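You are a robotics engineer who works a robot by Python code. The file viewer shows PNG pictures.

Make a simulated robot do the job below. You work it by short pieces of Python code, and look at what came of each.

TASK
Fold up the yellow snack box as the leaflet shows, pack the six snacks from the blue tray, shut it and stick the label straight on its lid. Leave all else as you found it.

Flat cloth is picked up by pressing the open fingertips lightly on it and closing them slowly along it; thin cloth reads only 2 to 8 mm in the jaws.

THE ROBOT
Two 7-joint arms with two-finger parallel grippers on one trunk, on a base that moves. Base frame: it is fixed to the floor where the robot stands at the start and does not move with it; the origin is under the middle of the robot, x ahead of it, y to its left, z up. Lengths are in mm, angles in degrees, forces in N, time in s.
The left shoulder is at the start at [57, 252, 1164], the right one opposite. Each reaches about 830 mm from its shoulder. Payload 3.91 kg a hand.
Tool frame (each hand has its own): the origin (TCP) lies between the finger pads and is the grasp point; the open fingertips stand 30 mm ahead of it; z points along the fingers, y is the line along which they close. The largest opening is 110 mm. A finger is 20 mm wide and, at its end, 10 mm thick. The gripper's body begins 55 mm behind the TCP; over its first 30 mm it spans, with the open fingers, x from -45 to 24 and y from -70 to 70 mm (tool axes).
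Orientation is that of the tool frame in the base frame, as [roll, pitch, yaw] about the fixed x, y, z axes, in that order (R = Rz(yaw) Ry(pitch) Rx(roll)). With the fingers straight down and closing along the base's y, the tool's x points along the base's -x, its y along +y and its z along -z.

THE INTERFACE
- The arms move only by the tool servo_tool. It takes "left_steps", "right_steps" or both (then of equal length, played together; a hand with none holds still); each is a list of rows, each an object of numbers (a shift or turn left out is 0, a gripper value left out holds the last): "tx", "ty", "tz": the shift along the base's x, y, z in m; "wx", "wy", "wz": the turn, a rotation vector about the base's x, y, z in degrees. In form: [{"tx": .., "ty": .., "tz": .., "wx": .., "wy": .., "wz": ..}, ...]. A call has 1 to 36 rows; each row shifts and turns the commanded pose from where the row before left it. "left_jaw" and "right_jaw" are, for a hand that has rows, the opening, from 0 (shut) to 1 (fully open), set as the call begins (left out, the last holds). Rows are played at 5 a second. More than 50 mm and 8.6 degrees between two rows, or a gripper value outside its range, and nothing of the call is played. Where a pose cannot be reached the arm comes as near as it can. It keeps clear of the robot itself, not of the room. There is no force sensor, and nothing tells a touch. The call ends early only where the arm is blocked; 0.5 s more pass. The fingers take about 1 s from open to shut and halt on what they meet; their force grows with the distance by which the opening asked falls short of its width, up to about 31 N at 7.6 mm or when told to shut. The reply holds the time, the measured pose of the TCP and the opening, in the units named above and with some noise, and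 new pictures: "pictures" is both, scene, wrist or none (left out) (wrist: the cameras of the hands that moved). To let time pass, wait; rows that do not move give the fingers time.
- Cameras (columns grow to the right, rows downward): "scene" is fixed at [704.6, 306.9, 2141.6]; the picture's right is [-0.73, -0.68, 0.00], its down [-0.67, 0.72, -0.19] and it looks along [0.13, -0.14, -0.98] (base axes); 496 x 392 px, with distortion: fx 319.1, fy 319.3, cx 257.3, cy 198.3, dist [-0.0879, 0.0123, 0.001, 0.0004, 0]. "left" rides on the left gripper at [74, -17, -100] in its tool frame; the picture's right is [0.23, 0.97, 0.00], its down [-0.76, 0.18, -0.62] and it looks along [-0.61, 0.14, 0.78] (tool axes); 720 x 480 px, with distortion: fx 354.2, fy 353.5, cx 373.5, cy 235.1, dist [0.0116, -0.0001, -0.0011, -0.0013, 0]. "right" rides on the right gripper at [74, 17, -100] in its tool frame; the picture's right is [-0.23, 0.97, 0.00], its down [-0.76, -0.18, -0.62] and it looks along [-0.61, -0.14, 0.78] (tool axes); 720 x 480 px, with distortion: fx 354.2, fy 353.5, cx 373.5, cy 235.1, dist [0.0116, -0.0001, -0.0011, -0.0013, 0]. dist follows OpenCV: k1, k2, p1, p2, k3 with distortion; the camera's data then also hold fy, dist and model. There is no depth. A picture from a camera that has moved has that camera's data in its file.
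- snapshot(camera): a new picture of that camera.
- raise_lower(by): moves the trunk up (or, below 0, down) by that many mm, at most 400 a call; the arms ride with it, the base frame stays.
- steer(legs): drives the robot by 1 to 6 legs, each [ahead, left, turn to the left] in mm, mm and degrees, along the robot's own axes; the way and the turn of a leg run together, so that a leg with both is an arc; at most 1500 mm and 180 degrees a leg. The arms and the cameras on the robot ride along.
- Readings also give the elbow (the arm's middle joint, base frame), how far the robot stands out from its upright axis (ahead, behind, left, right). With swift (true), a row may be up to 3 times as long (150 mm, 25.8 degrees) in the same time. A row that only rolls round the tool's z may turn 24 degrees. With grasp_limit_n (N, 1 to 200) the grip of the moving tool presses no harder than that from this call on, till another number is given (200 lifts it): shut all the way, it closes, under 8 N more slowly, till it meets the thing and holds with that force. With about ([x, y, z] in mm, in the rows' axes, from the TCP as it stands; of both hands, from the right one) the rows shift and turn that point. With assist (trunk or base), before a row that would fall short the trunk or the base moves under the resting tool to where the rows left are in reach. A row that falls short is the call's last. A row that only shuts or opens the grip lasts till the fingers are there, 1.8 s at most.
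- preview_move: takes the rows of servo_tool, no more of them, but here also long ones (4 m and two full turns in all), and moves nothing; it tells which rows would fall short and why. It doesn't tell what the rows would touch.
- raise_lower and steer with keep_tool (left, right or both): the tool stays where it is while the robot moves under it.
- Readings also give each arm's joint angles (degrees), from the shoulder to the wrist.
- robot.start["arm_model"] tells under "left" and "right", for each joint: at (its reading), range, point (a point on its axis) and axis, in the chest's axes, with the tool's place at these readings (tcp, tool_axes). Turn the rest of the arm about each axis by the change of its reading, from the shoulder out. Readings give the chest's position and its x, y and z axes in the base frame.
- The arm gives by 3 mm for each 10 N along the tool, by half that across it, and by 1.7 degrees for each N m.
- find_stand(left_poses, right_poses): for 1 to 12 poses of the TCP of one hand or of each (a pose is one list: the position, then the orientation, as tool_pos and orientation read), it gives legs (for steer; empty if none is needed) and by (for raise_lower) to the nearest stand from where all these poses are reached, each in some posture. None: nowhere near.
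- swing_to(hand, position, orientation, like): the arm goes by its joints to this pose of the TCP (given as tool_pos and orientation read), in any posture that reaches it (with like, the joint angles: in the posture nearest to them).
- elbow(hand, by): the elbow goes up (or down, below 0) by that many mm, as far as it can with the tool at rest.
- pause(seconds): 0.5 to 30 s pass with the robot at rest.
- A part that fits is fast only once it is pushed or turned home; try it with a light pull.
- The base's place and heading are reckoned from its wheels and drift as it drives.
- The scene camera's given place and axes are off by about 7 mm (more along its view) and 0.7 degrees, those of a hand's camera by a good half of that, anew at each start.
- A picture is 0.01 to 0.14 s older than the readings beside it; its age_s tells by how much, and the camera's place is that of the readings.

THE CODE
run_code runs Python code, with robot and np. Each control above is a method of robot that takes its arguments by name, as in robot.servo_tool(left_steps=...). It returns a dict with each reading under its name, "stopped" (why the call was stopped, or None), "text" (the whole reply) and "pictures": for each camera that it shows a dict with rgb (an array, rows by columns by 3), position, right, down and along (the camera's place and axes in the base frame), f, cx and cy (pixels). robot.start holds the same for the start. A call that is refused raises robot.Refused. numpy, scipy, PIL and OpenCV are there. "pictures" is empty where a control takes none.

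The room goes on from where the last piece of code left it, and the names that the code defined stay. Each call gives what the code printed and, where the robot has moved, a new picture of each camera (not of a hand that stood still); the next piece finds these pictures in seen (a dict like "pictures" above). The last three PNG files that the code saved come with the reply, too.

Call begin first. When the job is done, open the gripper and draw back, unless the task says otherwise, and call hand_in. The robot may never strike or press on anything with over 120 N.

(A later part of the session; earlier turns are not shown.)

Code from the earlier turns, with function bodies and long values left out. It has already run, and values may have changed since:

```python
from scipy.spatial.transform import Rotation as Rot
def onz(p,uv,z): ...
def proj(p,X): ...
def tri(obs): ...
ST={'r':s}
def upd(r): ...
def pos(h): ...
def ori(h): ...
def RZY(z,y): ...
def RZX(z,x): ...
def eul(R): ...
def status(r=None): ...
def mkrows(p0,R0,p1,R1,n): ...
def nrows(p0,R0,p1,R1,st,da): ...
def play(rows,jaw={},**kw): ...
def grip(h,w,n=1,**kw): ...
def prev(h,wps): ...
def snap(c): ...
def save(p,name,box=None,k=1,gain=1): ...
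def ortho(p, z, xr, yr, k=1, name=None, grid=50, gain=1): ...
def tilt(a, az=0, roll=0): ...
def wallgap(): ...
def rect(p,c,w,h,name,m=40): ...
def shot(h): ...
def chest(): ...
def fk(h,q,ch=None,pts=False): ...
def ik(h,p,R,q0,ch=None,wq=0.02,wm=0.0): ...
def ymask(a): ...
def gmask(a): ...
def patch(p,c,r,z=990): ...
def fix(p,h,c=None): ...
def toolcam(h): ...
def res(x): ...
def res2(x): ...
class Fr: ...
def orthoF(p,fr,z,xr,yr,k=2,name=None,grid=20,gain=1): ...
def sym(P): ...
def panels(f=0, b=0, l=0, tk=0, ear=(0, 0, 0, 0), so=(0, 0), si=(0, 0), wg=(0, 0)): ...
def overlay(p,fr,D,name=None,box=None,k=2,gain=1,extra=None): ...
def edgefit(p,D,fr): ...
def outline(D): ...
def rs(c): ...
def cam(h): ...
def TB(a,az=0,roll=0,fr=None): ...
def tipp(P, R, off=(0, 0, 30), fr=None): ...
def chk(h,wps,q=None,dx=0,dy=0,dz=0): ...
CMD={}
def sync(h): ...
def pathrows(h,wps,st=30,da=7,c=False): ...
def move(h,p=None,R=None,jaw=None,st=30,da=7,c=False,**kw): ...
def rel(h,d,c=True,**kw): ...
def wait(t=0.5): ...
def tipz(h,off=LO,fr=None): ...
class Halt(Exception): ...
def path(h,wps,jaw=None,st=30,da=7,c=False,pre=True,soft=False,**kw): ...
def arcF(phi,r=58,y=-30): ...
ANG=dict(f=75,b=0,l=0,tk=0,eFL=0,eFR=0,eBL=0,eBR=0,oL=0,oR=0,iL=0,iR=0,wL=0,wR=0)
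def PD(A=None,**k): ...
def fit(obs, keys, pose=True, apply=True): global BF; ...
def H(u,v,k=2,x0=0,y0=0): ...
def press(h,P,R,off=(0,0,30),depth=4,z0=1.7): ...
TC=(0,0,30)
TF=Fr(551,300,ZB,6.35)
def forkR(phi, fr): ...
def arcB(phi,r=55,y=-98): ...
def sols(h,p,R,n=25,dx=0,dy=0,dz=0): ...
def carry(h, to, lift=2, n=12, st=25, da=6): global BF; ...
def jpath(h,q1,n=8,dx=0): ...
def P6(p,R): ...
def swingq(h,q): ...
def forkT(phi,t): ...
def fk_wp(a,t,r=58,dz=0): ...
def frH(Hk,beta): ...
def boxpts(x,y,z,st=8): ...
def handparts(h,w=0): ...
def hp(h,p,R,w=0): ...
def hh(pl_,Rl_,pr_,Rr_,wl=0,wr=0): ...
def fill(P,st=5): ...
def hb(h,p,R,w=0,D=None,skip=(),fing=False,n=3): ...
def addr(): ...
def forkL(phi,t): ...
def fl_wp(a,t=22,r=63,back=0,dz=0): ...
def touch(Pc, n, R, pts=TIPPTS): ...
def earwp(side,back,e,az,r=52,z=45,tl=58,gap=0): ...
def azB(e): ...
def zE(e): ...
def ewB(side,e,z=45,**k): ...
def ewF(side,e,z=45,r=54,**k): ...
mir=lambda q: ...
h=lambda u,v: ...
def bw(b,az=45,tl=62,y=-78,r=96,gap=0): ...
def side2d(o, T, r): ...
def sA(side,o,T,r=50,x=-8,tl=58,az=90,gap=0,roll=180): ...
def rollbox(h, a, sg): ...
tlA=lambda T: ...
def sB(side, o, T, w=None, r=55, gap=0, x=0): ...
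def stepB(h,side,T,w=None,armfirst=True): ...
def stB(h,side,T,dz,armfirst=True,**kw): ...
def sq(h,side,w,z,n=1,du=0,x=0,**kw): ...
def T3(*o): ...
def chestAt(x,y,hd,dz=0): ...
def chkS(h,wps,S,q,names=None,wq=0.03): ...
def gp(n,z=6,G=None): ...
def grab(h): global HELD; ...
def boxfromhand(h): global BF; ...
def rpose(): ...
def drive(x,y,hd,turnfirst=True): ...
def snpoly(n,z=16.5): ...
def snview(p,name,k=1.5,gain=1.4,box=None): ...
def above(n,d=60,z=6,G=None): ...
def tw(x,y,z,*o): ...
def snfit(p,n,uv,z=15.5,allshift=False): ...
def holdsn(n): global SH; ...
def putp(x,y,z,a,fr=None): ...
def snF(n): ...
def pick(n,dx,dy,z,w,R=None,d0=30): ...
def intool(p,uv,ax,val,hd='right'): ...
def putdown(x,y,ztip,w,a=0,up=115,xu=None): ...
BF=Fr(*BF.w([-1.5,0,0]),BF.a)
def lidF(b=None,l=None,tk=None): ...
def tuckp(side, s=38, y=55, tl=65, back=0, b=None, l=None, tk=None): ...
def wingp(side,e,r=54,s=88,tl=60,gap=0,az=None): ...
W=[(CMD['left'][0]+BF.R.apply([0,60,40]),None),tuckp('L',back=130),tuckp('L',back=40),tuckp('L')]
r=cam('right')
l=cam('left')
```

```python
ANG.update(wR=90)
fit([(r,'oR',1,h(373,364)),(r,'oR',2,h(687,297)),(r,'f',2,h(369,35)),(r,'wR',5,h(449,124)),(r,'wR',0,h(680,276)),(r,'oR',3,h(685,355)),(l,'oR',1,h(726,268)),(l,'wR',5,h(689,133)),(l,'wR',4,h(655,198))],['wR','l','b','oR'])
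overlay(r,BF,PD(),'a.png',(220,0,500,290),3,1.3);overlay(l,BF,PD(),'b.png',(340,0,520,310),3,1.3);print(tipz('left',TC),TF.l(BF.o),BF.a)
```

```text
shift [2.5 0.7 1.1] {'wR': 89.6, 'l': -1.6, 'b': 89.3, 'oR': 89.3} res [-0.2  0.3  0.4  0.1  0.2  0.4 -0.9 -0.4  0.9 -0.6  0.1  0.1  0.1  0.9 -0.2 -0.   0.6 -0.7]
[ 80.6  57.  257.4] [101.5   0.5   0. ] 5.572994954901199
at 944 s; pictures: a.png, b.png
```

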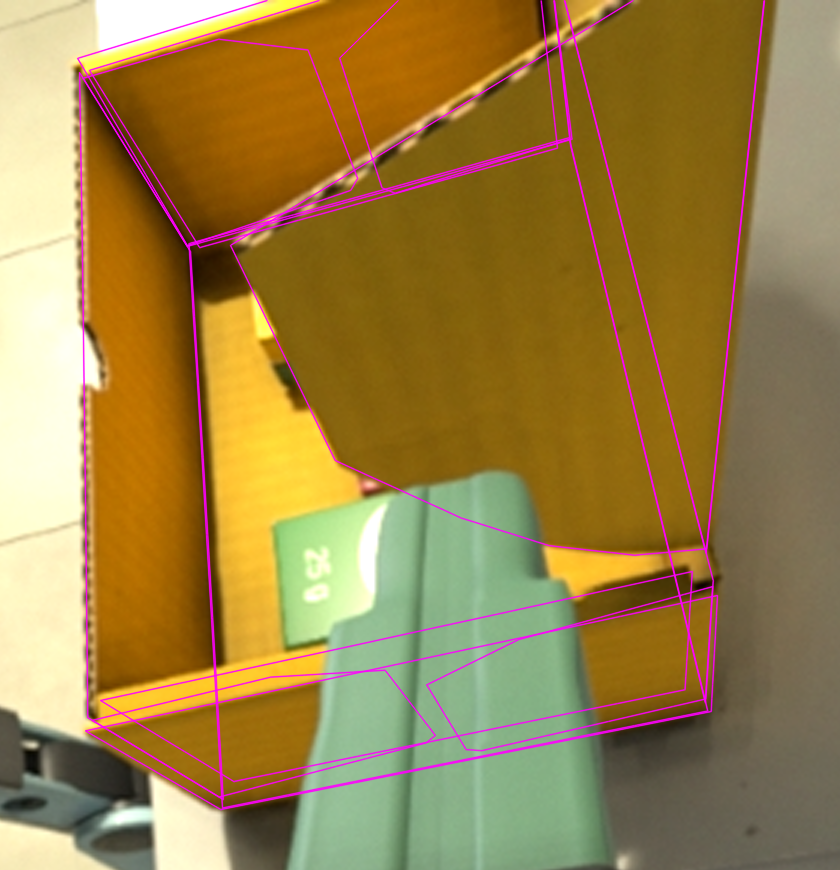

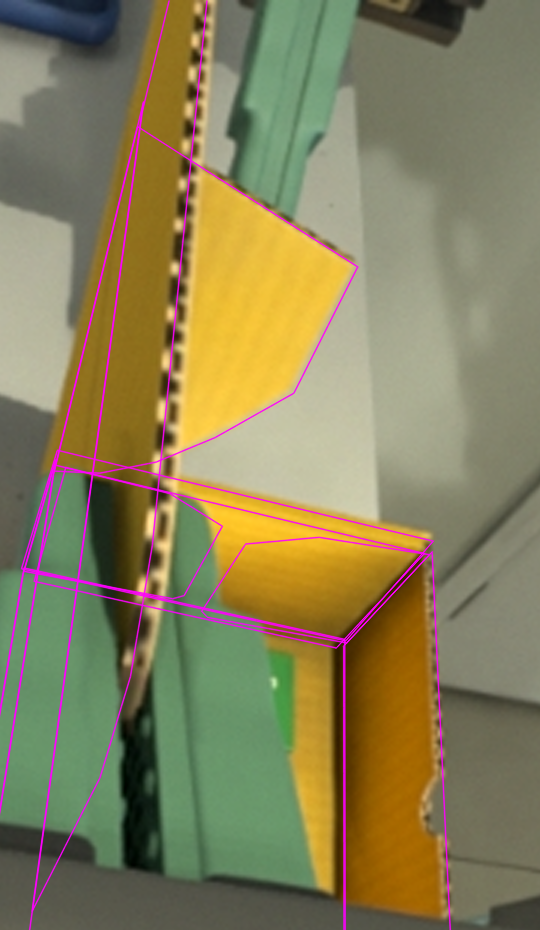

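```python
path('right',[wingp('R',e) for e in list(range(80,137,8))+[140]],c=True,st=10);wait()
path('right',[wingp('R',e) for e in range(130,59,-10)],c=True,st=15);wait(1)
r=cam('right');overlay(r,BF,PD(wR=93),'a.png',None,1.5,1.2);l=cam('left');overlay(l,BF,PD(wR=93),'b.png',(340,0,520,310),3,1.3)
```

```text
at 950 s; pictures: scene, right, a.png, b.png
```

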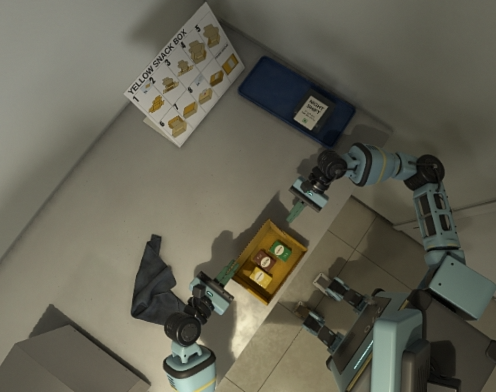

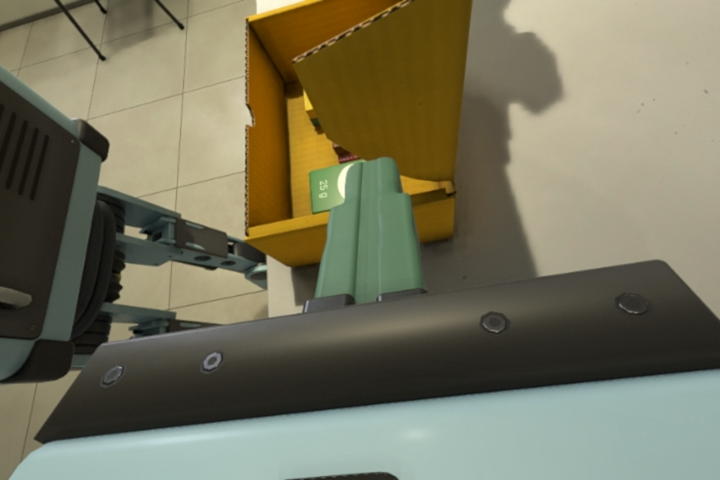

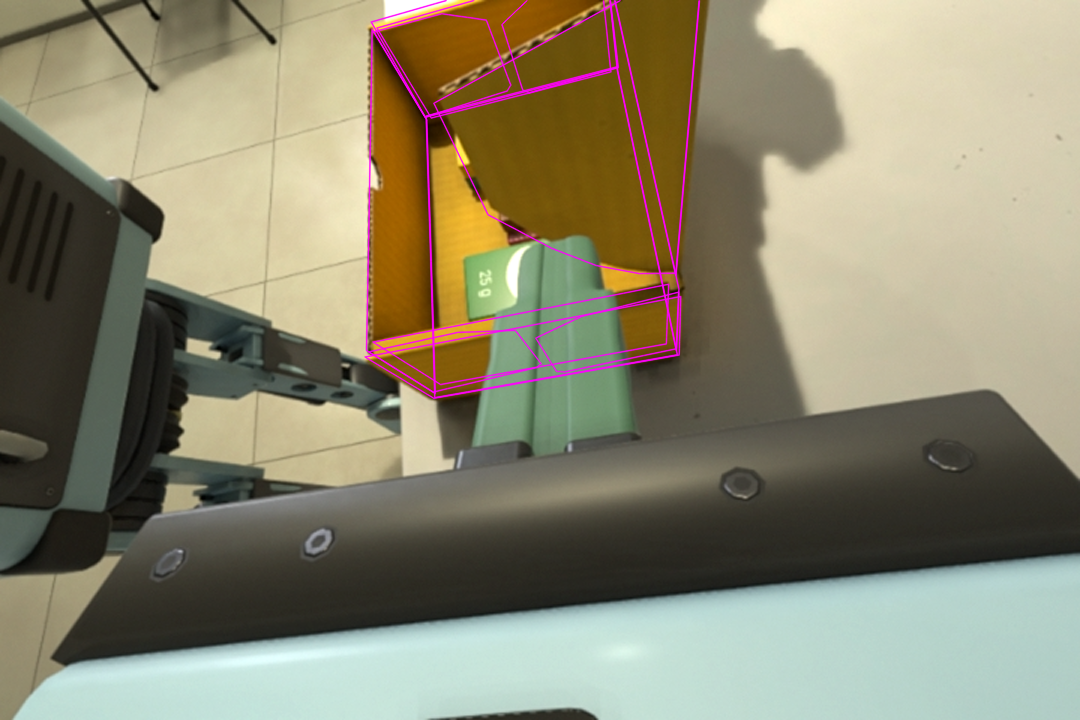

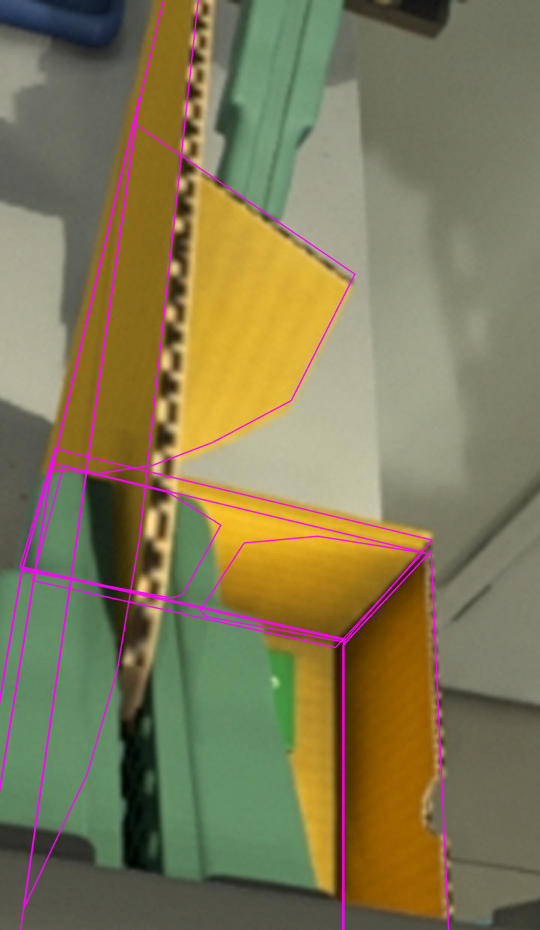

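```python
ANG.update(wR=96,b=89,l=-0.5)
def tuckT(b,l,tk):
    P1,P2,el,et=lidF(b,l,tk);return BF.w(P2),BF.R*Rot.from_euler('y',-(b+l+tk-90),degrees=True)
sync('left');o,Q=tuckT(ANG['b'],ANG['l'],0);TH=(Q.inv().apply(pos('left')-o),Q.inv()*ori('left'));print(TH[0],(TH[1].inv()*tilt(65,-90,180)).magnitude()*57.3)
def tkh(l,tk,b=90):
    o,Q=tuckT(b,l,tk);return (o+Q.apply(TH[0]),Q*TH[1])
S=[(5,8),(12,18),(20,28),(30,40),(40,52),(46,65),(48,85),(48,58)]
chk('left',[tkh(*s) for s in S])
for s in S: print(s,hb('left',*tkh(*s),3,PD(b=90,l=s[0],tk=s[1]),skip=('t',),fing=True,n=3))
```

```text
[ 0.6 84.3 49.6] 0.7360142450728604
l [ 87.  42. -59.  97. 120. -58. 129.] err 0.0 0.0 elbow [ 435.  746. 1217.] wrist [ 658.  570. 1339.]
l [ 79.  47. -53. 110. 109. -50. 125.] err 0.0 0.0 elbow [ 410.  764. 1191.] wrist [ 606.  565. 1322.]
l [ 70.  51. -49. 122.  96. -41. 119.] err 0.1 0.0 elbow [ 379.  780. 1165.] wrist [ 555.  560. 1291.]
l [ 54.  53. -41. 133.  80. -32. 106.] err 0.1 0.0 elbow [ 338.  784. 1117.] wrist [ 508.  555. 1237.]
l [ 42.  56. -43. 136.  73. -16.  83.] err 0.2 0.0 elbow [ 299.  790. 1096.] wrist [ 480.  553. 1174.]
l [ 52.  61. -65. 133.  55.   8.  79.] err 0.1 0.0 elbow [ 301.  805. 1129.] wrist [ 478.  552. 1122.]
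l [ 52.  58. -70. 124.  35.  23.  75.] err 0.1 0.0 elbow [ 311.  795. 1115.] wrist [ 501.  555. 1076.]
l [ 48.  61. -61. 135.  57.   4.  82.] err 0.2 0.0 elbow [ 295.  805. 1124.] wrist [ 471.  552. 1129.]
(5, 8) [(28, 'fing', 'l'), (49, 'fing', 'wL'), (59, 'body', 'l')]
(12, 18) [(28, 'fing', 'l'), (49, 'fing', 'wL'), (59, 'body', 'l')]
(20, 28) [(28, 'fing', 'l'), (46, 'fing', 'wL'), (59, 'body', 'l')]
(30, 40) [(28, 'fing', 'l'), (40, 'fing', 'wL'), (53, 'body', 'wL')]
(40, 52) [(28, 'fing', 'l'), (34, 'fing', 'wL'), (44, 'body', 'oL')]
(46, 65) [(16, 'body', 'oL'), (20, 'body', 'f'), (21, 'body', 'eFL')]
(48, 85) [(9, 'body', 'oL'), (9, 'fing', 'wL'), (12, 'body', 'eFL')]
(48, 58) [(22, 'body', 'oL'), (26, 'body', 'f'), (27, 'body', 'eFL')]
at 950 s; pictures: none, as the robot has not moved
```

```python
R1=TB(65,90,180)
path('right',[(tipp((10,-175,105),R1),R1)],st=25)
S=[(2,3),(5,8),(8,13),(12,18),(16,23),(20,28),(24,33),(28,38),(32,43)]
path('left',[tkh(s[0],s[1],np.interp(s[0],[0,15],[89,90])) for s in S],st=12,da=4);wait()
D=PD(b=90,l=32,tk=43)
r=cam('right');overlay(r,BF,D,'a.png',None,1.5,1.2);l=cam('left');overlay(l,BF,D,'b.png',None,1.5,1.2);print(pos('left')-CMD['left'][0])
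```

```text
[-0.4 -0.1  0.3]
at 959 s; pictures: scene, right, left, a.png, b.png
```

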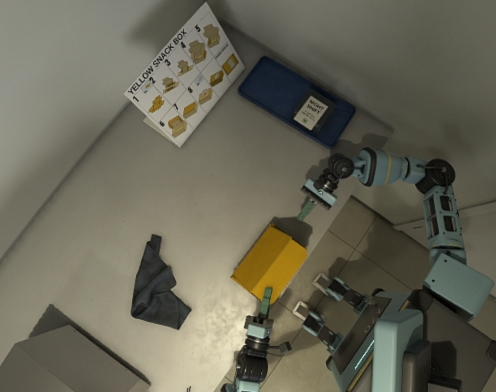

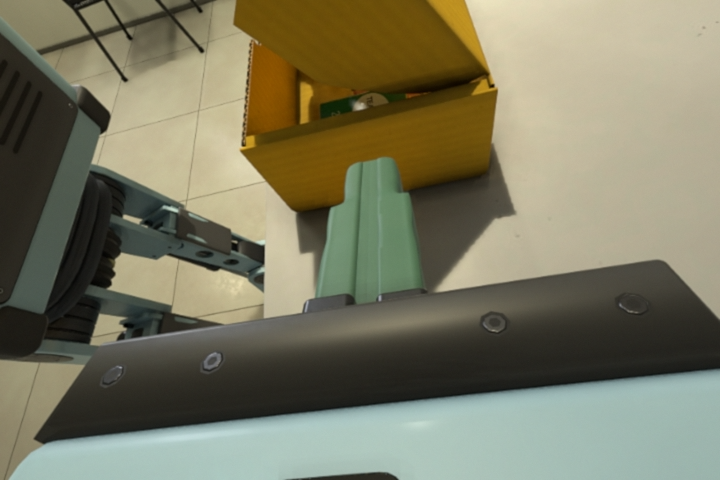

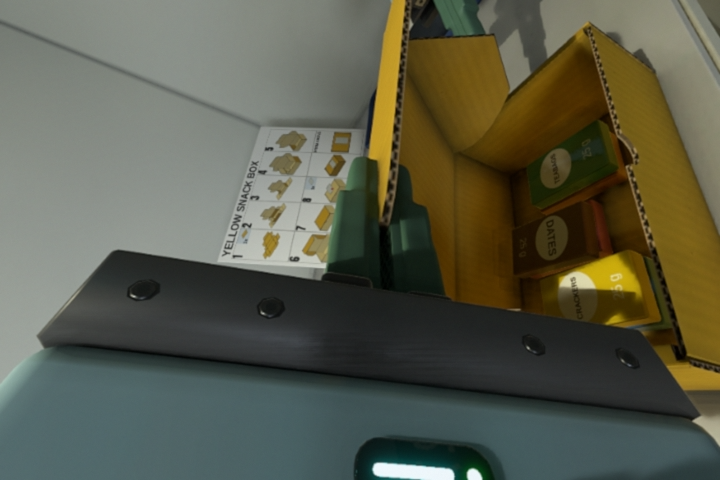

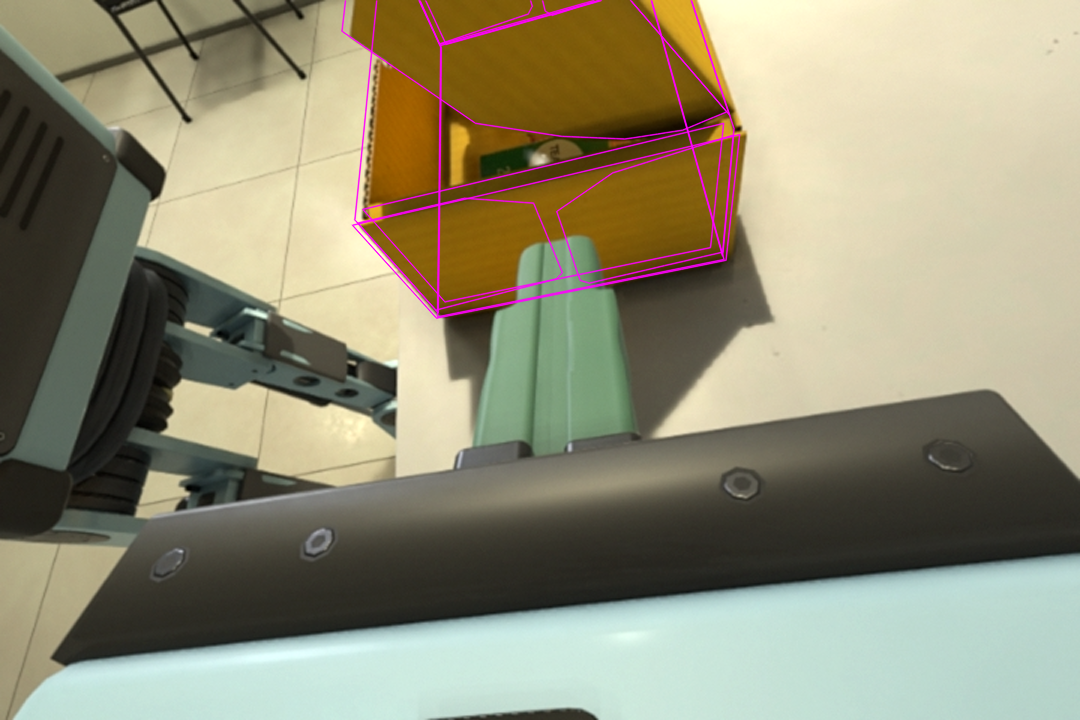

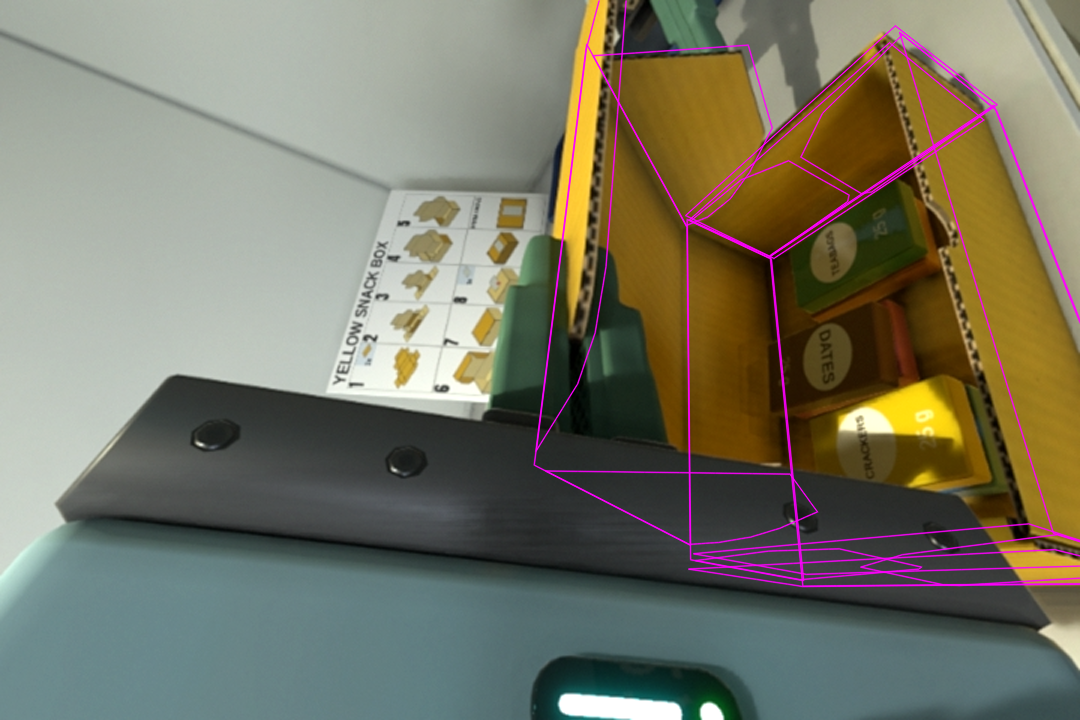

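```python
BF0=BF
S=[(33,50),(34,58),(34,66),(34,74),(34,80),(34,86),(36,80),(39,74),(42,69),(45,65),(48,62)]
path('left',[tkh(*s) for s in S],c=True,st=12,da=4.5);wait()
D=PD(b=90,l=48,tk=62)
r=cam('right');overlay(r,BF,D,'a.png',None,1.5,1.2);l=cam('left');overlay(l,BF,D,'b.png',None,1.5,1.2);print(pos('left')-CMD['left'][0])
s=fix(snap('scene'),'scene');save(s,'c.png',(215,210,325,320),8,1.2)
```

```text
[ 0.2 -2.2  0.4]
at 964 s; pictures: scene, left, a.png, b.png, c.png
```

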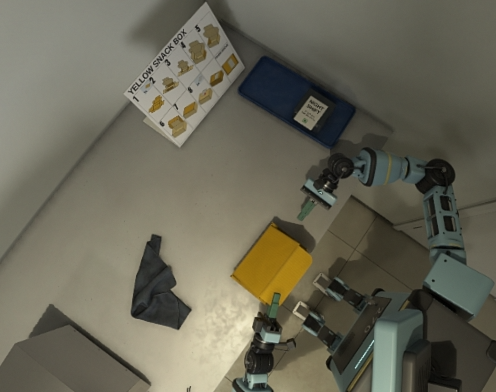

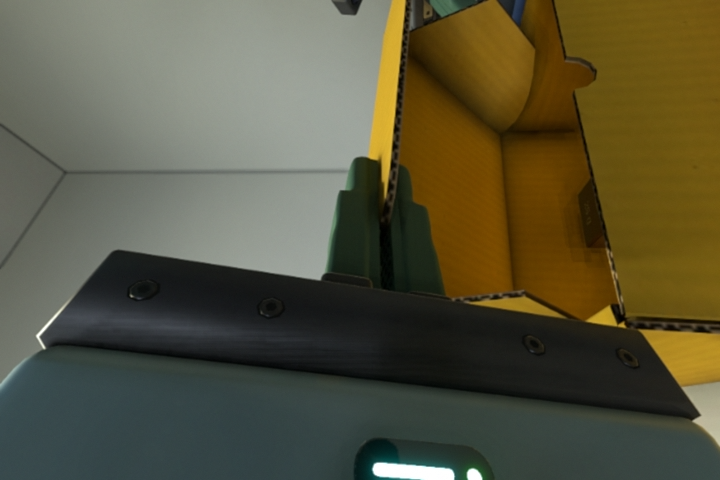

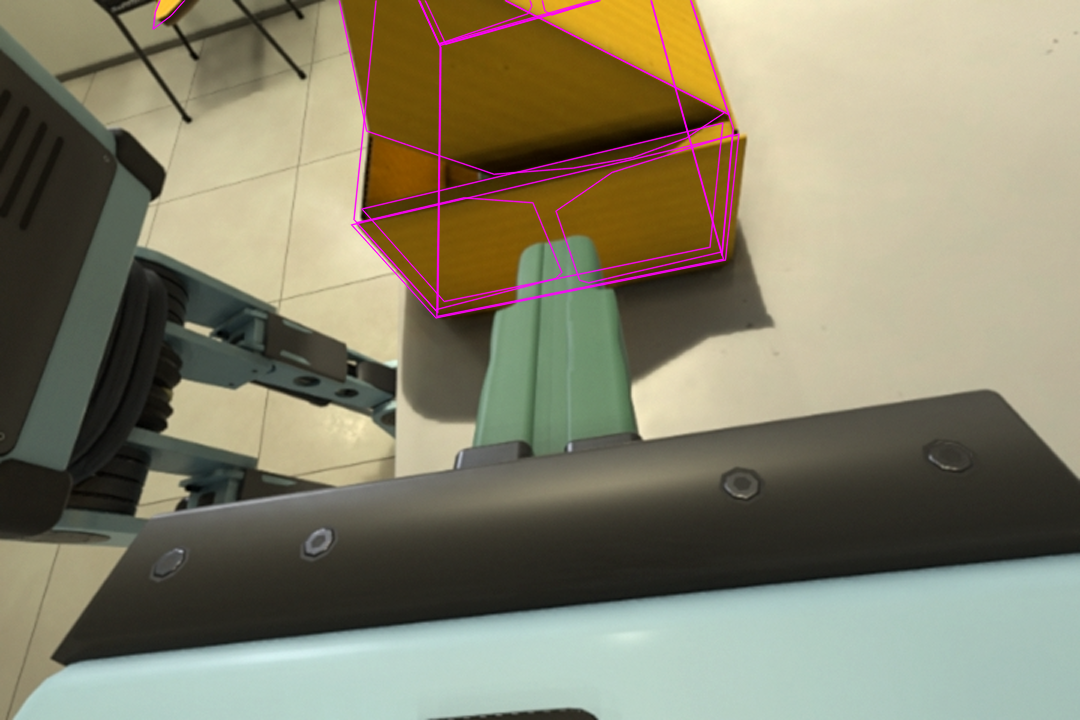

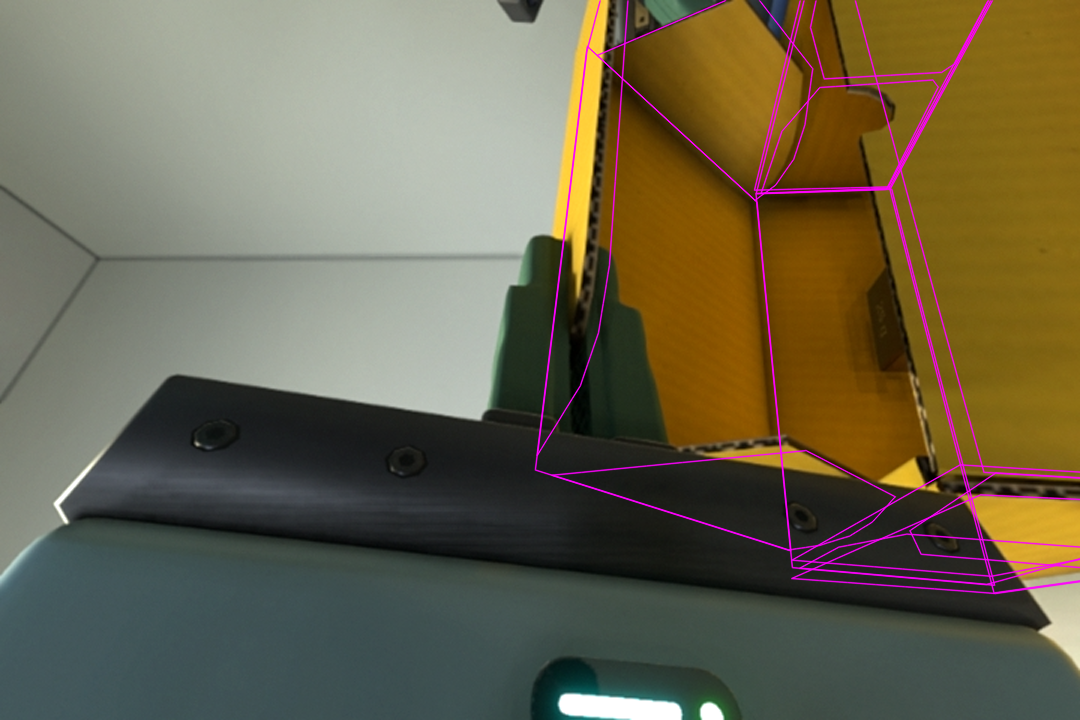

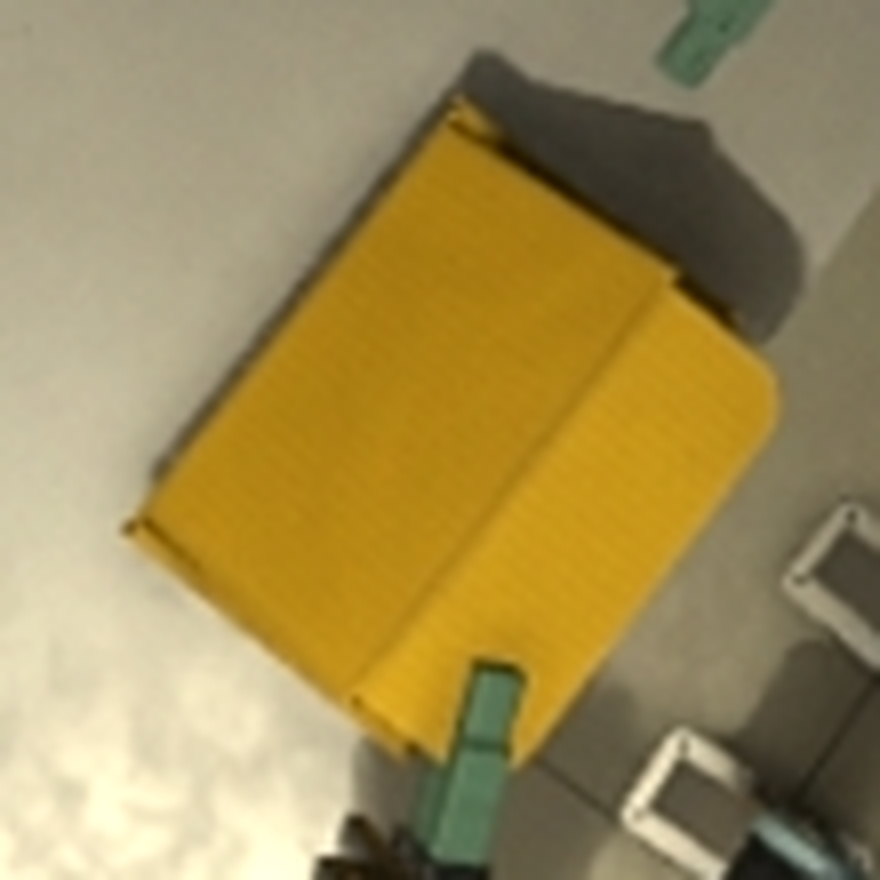

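```python
ANG.update(b=90,l=48,tk=62)
fit([(r,'oR',1,h(359,223)),(r,'oR',2,h(745,137)),(r,'oR',3,h(731,259)),(r,'oR',0,h(442,317)),(r,'wR',5,h(371,131)),(l,'f',2,h(937,483)),(l,'wL',5,h(783,440)),(l,'wR',4,h(803,74)),(l,'b',1,h(755,196))],['l','b','wL','wR','f'])
overlay(r,BF,PD(),'a.png',None,1.5,1.2);overlay(l,BF,PD(),'b.png',None,1.5,1.2)
def lidp(l,s=118,y=-45,tl=50,gap=0,b=None):
    P1,P2,el,et=lidF(b,l,0);n=np.array([el[2],0,-el[0]])
    R=BF.R*Rot.from_euler('y',0.6*(90-l),degrees=True)*tilt(tl,90,180)
    return (touch(P1+s*el+[0,y,0]+n*(1.5+gap),n,R),R)
W=[(tipp((20,-175,200),R1),R1),lidp(ANG['l'],y=-110,gap=30),lidp(ANG['l'],gap=15)]
chk('right',W+[lidp(a) for a in (48,62,75,90)])
for a in (48,62,75,90): print(a,hb('right',*lidp(a),0,PD(l=a,tk=100),n=2))
def tkpush(l,tk,s=32,y=25,gap=0,az=-50,tl=75):
    P1,P2,el,et=lidF(None,l,tk);n=np.array([et[2],0,-et[0]]);R=TB(tl,az,180)
    return (touch(P2+s*et+[0,y,0]+n*(1.5+gap),n,R),R)
SS=[(50,60),(52,85),(54,106),(66,106)]
chk('left',[tkpush(*s) for s in SS])
for s in SS: print(s,BF.l(tkpush(*s)[0]).round(),hb('left',*tkpush(*s),0,PD(l=s[0],tk=s[1]),n=2),hh(*tkpush(*s),*lidp(s[0])))
```

```text
shift [ 3.4 -1.3 -0.1] {'l': 47.6, 'b': 88.9, 'wL': 94.5, 'wR': 93.6, 'f': 100.2} res [-0.4  0.8  0.9 -0.5  0.4  0.8 -0.5  0.6  0.7 -0.7  1.1  1.3  0.1 -0.   0.3 -1.1 -0.3  0.1]
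r [ 82.  60. -63.  99. -43.  65. -59.] err 0.0 0.0 elbow [ 470. -240. 1216.] wrist [ 711.  -60. 1285.]
r [ 97.  44. -78.  86. -42.  78. -36.] err 0.0 0.0 elbow [ 537. -167. 1254.] wrist [ 760.   41. 1308.]
r [ 96.  38. -79.  89. -45.  71. -31.] err 0.0 0.0 elbow [ 555. -135. 1248.] wrist [ 743.  104. 1297.]
r [ 94.  39. -78.  92. -47.  69. -30.] err 0.0 0.0 elbow [ 550. -142. 1240.] wrist [ 732.  103. 1286.]
r [ 90.  43. -76. 102. -56.  62. -29.] err 0.0 0.0 elbow [ 538. -163. 1225.] wrist [ 693.  100. 1271.]
r [ 85.  46. -75. 110. -66.  57. -29.] err 0.0 0.0 elbow [ 526. -177. 1208.] wrist [ 662.   97. 1251.]
r [ 80.  48. -74. 116. -78.  52. -29.] err 0.0 0.0 elbow [ 513. -188. 1187.] wrist [ 633.   94. 1222.]
48 [(42, 'body', 'l'), (43, 'body', 'wR')]
62 [(43, 'body', 'l'), (44, 'body', 'wR')]
75 [(44, 'body', 'l'), (45, 'body', 'wR')]
90 [(39, 'body', 'oR'), (44, 'body', 'f')]
l [ 24.  -1. -15. 143.  38. -86. 170.] err 15.7 1.3 elbow [317. 513. 944.] wrist [ 454.  479. 1219.]
l [ 19.  -2. -14. 143.  37. -84. 165.] err 12.0 1.0 elbow [290. 503. 935.] wrist [ 450.  479. 1198.]
l [ 16.  -2. -14. 143.  36. -82. 163.] err 2.7 0.2 elbow [273. 501. 931.] wrist [ 447.  479. 1185.]
l [  9.  -1. -14. 143.  36. -77. 158.] err 0.8 0.1 elbow [234. 501. 924.] wrist [ 436.  478. 1156.]
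(50, 60) [-85.  47. 179.] [(22, 'body', 't'), (49, 'body', 'l')] (81, 'fing', 'fing')
(52, 85) [-84.  47. 159.] [(34, 'body', 't'), (42, 'body', 'l')] (79, 'fing', 'fing')
(54, 106) [-77.  47. 144.] [(32, 'body', 'l'), (35, 'body', 't')] (75, 'fing', 'fing')
(66, 106) [-85.  47. 115.] [(26, 'body', 'l'), (30, 'body', 't')] (73, 'fing', 'fing')
at 964 s; pictures: a.png, b.png
```

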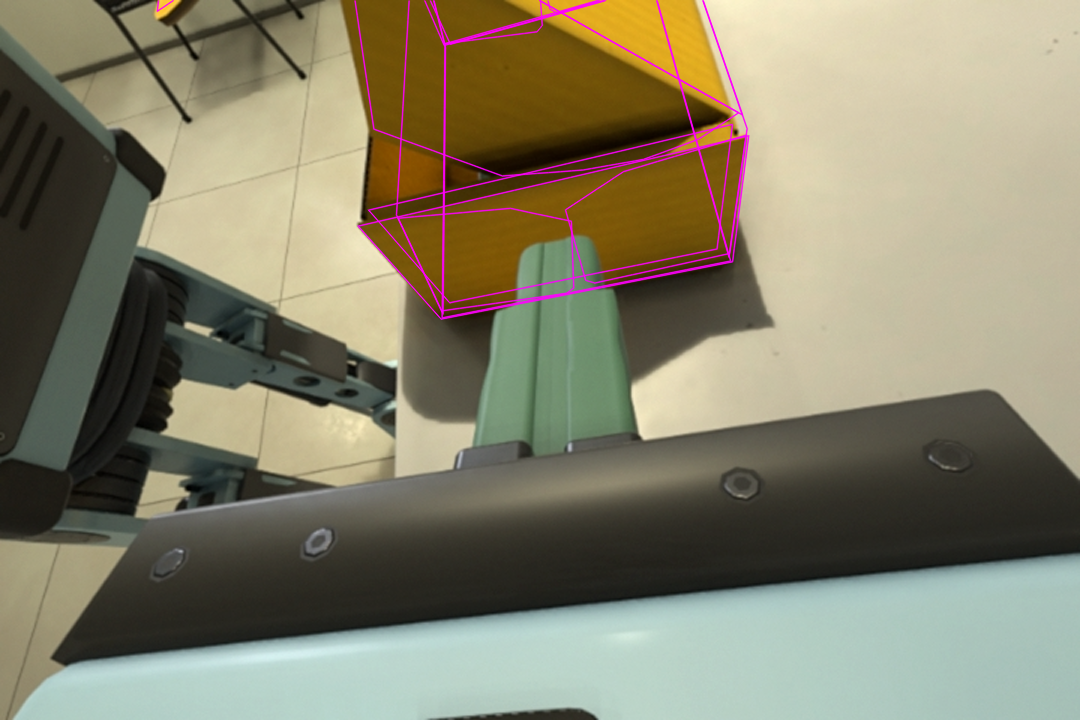

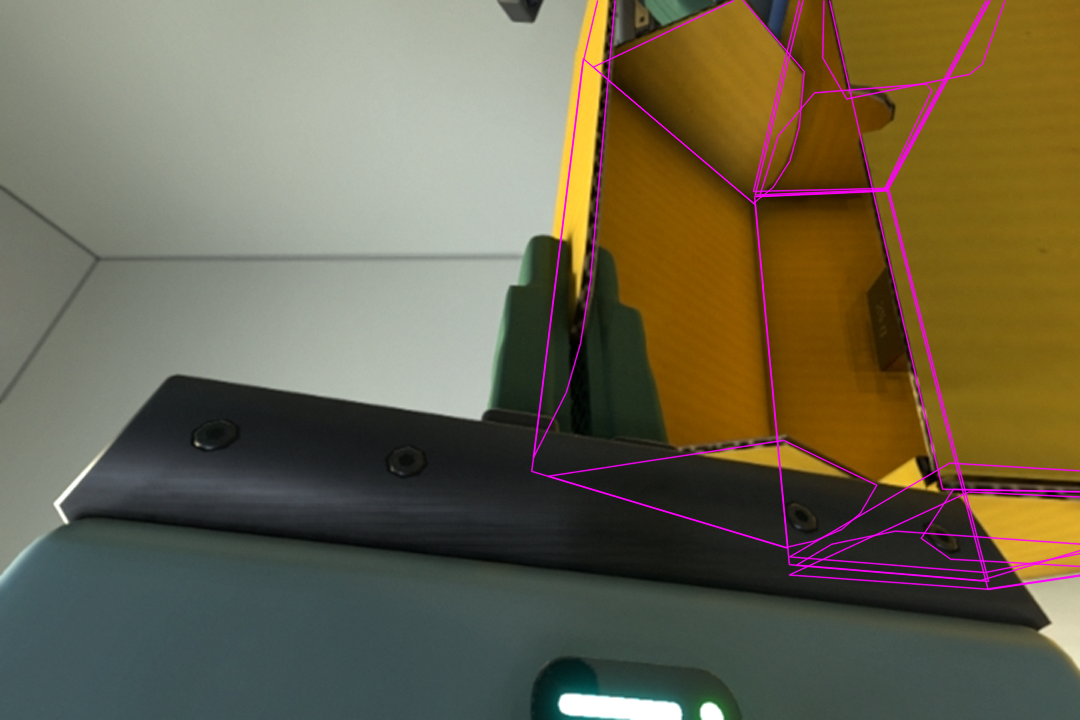

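```python
ANG.update(f=90,b=90.2,l=46.5,tk=62)
W=[(tipp((20,-175,200),R1),R1),lidp(46.5,y=-110,gap=30),lidp(46.5,gap=14)]
path('right',W,st=30);wait();sync('right');move('right',*lidp(46.5,gap=0),c=True,st=5);wait()
grip('left',30);wait();sync('left')
l=cam('left');overlay(l,BF,PD(),'a.png',None,1,1.3)
move('left',pos('left')-ori('left').apply([0,0,105]),None,st=22);wait()
l=cam('left');overlay(l,BF,PD(),'b.png',None,1.5,1.3);r=cam('right');overlay(r,BF,PD(),'c.png',None,1,1.1)
def tkpush(l,tk,s=32,y=30,gap=0,az=-75,tl=80):
    P1,P2,el,et=lidF(None,l,tk);n=np.array([et[2],0,-et[0]]);R=TB(tl,az,180)
    return (touch(P2+s*et+[0,y,0]+n*(1.5+gap),n,R),R)
SS=[(48,58),(52,85),(54,106),(66,106)]
chk('left',[tkpush(48,58,y=150,gap=25)]+[tkpush(*s) for s in SS])
for s in SS: print(s,BF.l(tkpush(*s)[0]).round(),hb('left',*tkpush(*s),0,PD(l=s[0],tk=s[1]),n=2),hh(*tkpush(*s),*lidp(s[0])))
status()
```

```text
l [ 33.  67. -20. 130. 126. -40. 134.] err 0.1 0.0 elbow [ 248.  823. 1141.] wrist [ 492.  656. 1230.]
l [ 35.  32. -22. 132.  82. -57. 161.] err 0.2 0.0 elbow [ 332.  695. 1009.] wrist [ 510.  537. 1206.]
l [ 28.  25. -17. 132.  80. -63. 155.] err 0.2 0.0 elbow [311. 660. 977.] wrist [ 506.  537. 1181.]
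l [ 26.  24. -17. 130.  80. -63. 151.] err 0.2 0.0 elbow [303. 652. 970.] wrist [ 513.  537. 1165.]
l [ 21.  24. -17. 129.  80. -61. 146.] err 0.1 0.0 elbow [277. 651. 961.] wrist [ 505.  536. 1135.]
(48, 58) [-75.  59. 181.] [(19, 'body', 't'), (24, 'body', 'l')] (83, 'fing', 'fing')
(52, 85) [-79.  59. 155.] [(21, 'body', 'l'), (22, 'body', 't')] (82, 'fing', 'fing')
(54, 106) [-72.  59. 140.] [(17, 'body', 'l'), (18, 'body', 'wL')] (79, 'fing', 'fing')
(66, 106) [-80.  59. 110.] [(10, 'body', 'oL'), (14, 'body', 'eFL')] (79, 'fing', 'fing')
left [514.9, 475.9, 1133.7] [-80.6, 17.7, -148.2] w 30.4 q [28.7, 80.6, -50.1, 135.1, 30.7, 26.3, 102.9] el [206.3, 838.5, 1187.1]
right [664.7, 242.4, 1176.0] [-142.4, -43.6, 67.7] w 0.1 q [90.0, 38.4, -72.6, 92.1, -49.7, 72.0, -27.3] el [548.5, -139.9, 1223.1]
stopped None base [217.2, 263.6, 6.7] chest [207.4, 260.2, 1257.9] t 972.6
at 974 s; pictures: scene, right, left, a.png, b.png, c.png
```

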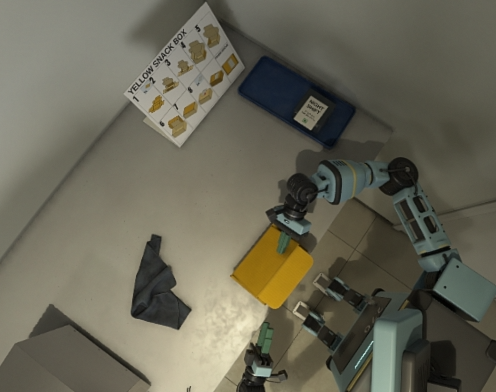

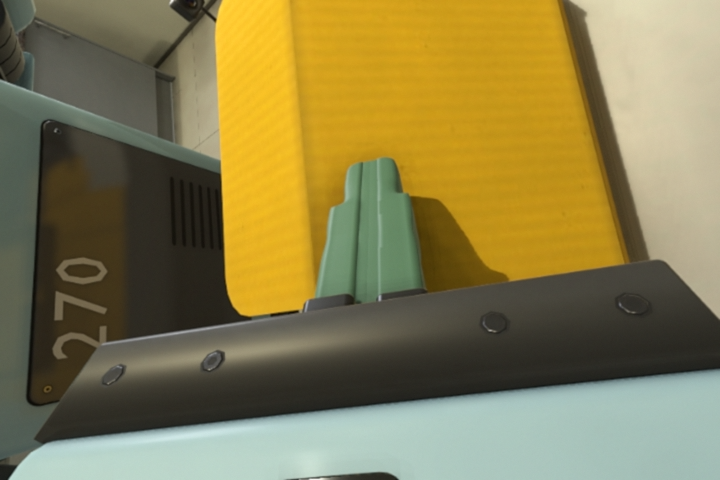

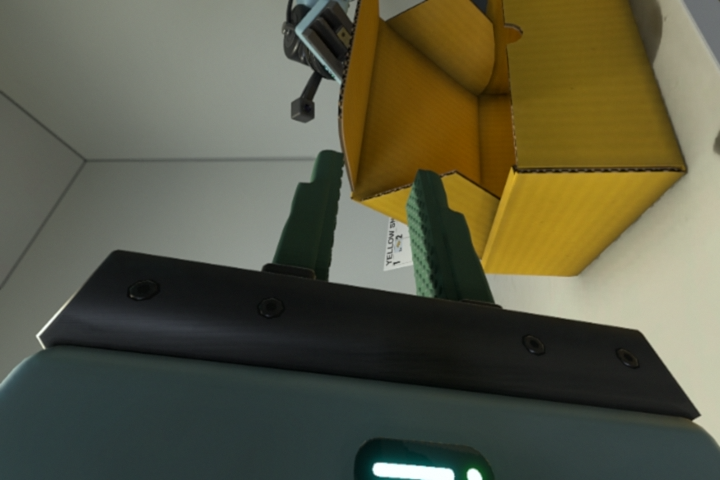

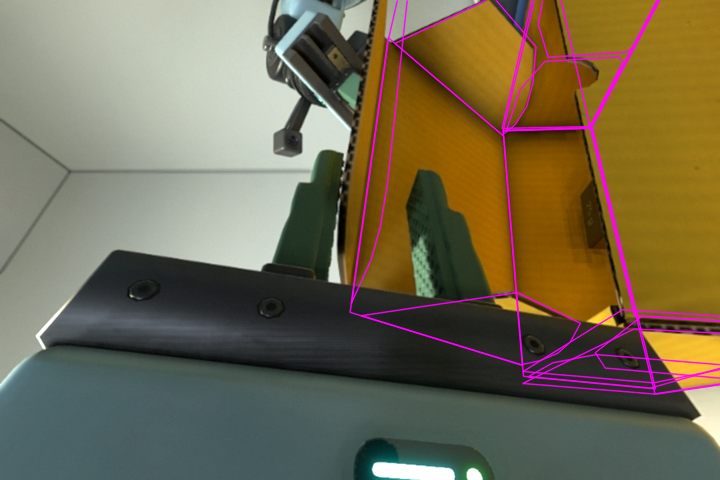

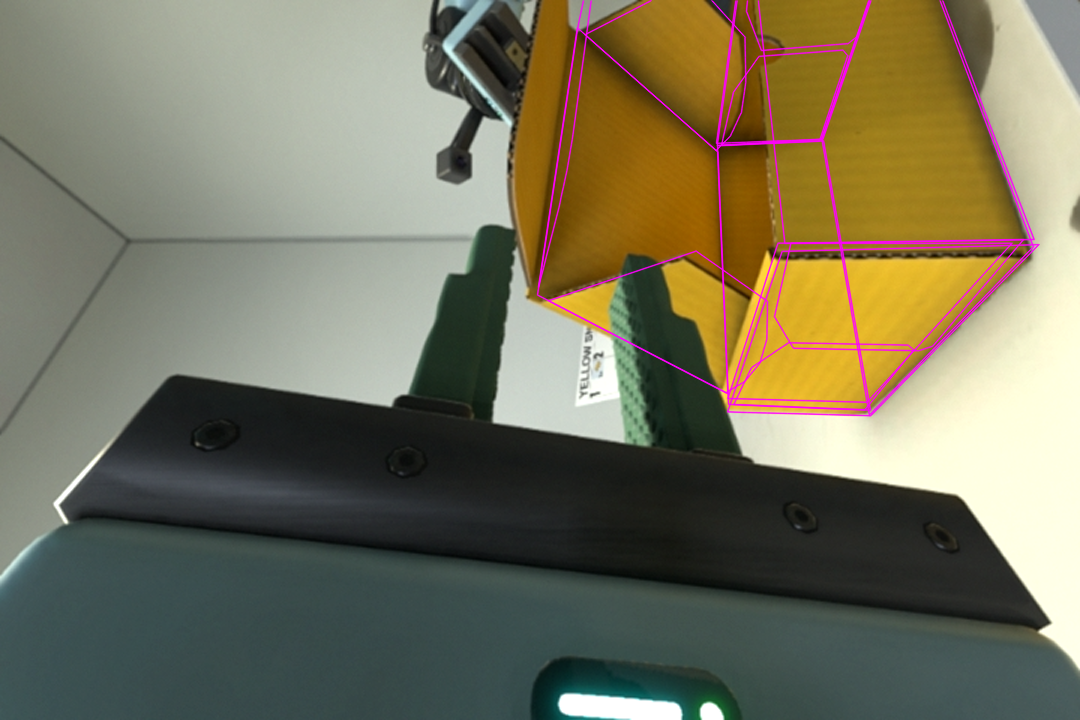

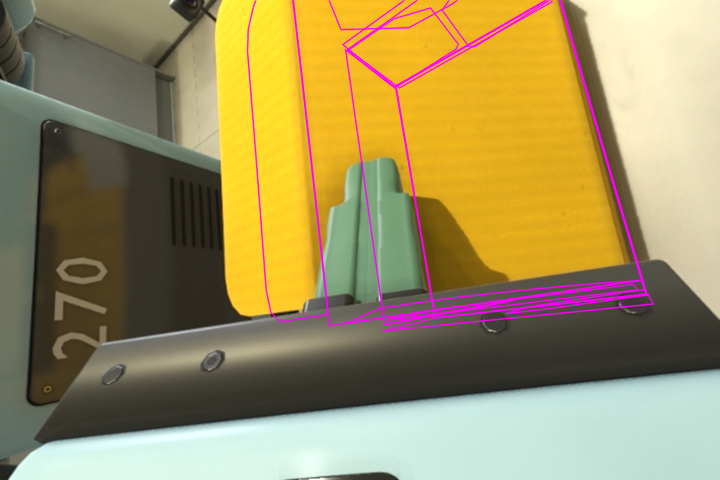

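```python
path('right',[lidp(a) for a in (42,37,32,27)]+[lidp(25,gap=10),lidp(25,s=97,y=10,gap=10)],c=True,st=12);wait()
l=cam('left');overlay(l,BF,PD(l=30,tk=48),'a.png',None,1.5,1.3)
sync('right');path('right',[lidp(a,s=97,y=10) for a in (26,31,36,41,46,50)],c=True,st=8);wait()
l=cam('left');overlay(l,BF,PD(l=50,tk=48),'b.png',None,1.5,1.3);r=cam('right');overlay(r,BF,PD(l=50,tk=48),'c.png',None,1.5,1.1)
```

```text
at 981 s; pictures: scene, right, a.png, b.png, c.png
```

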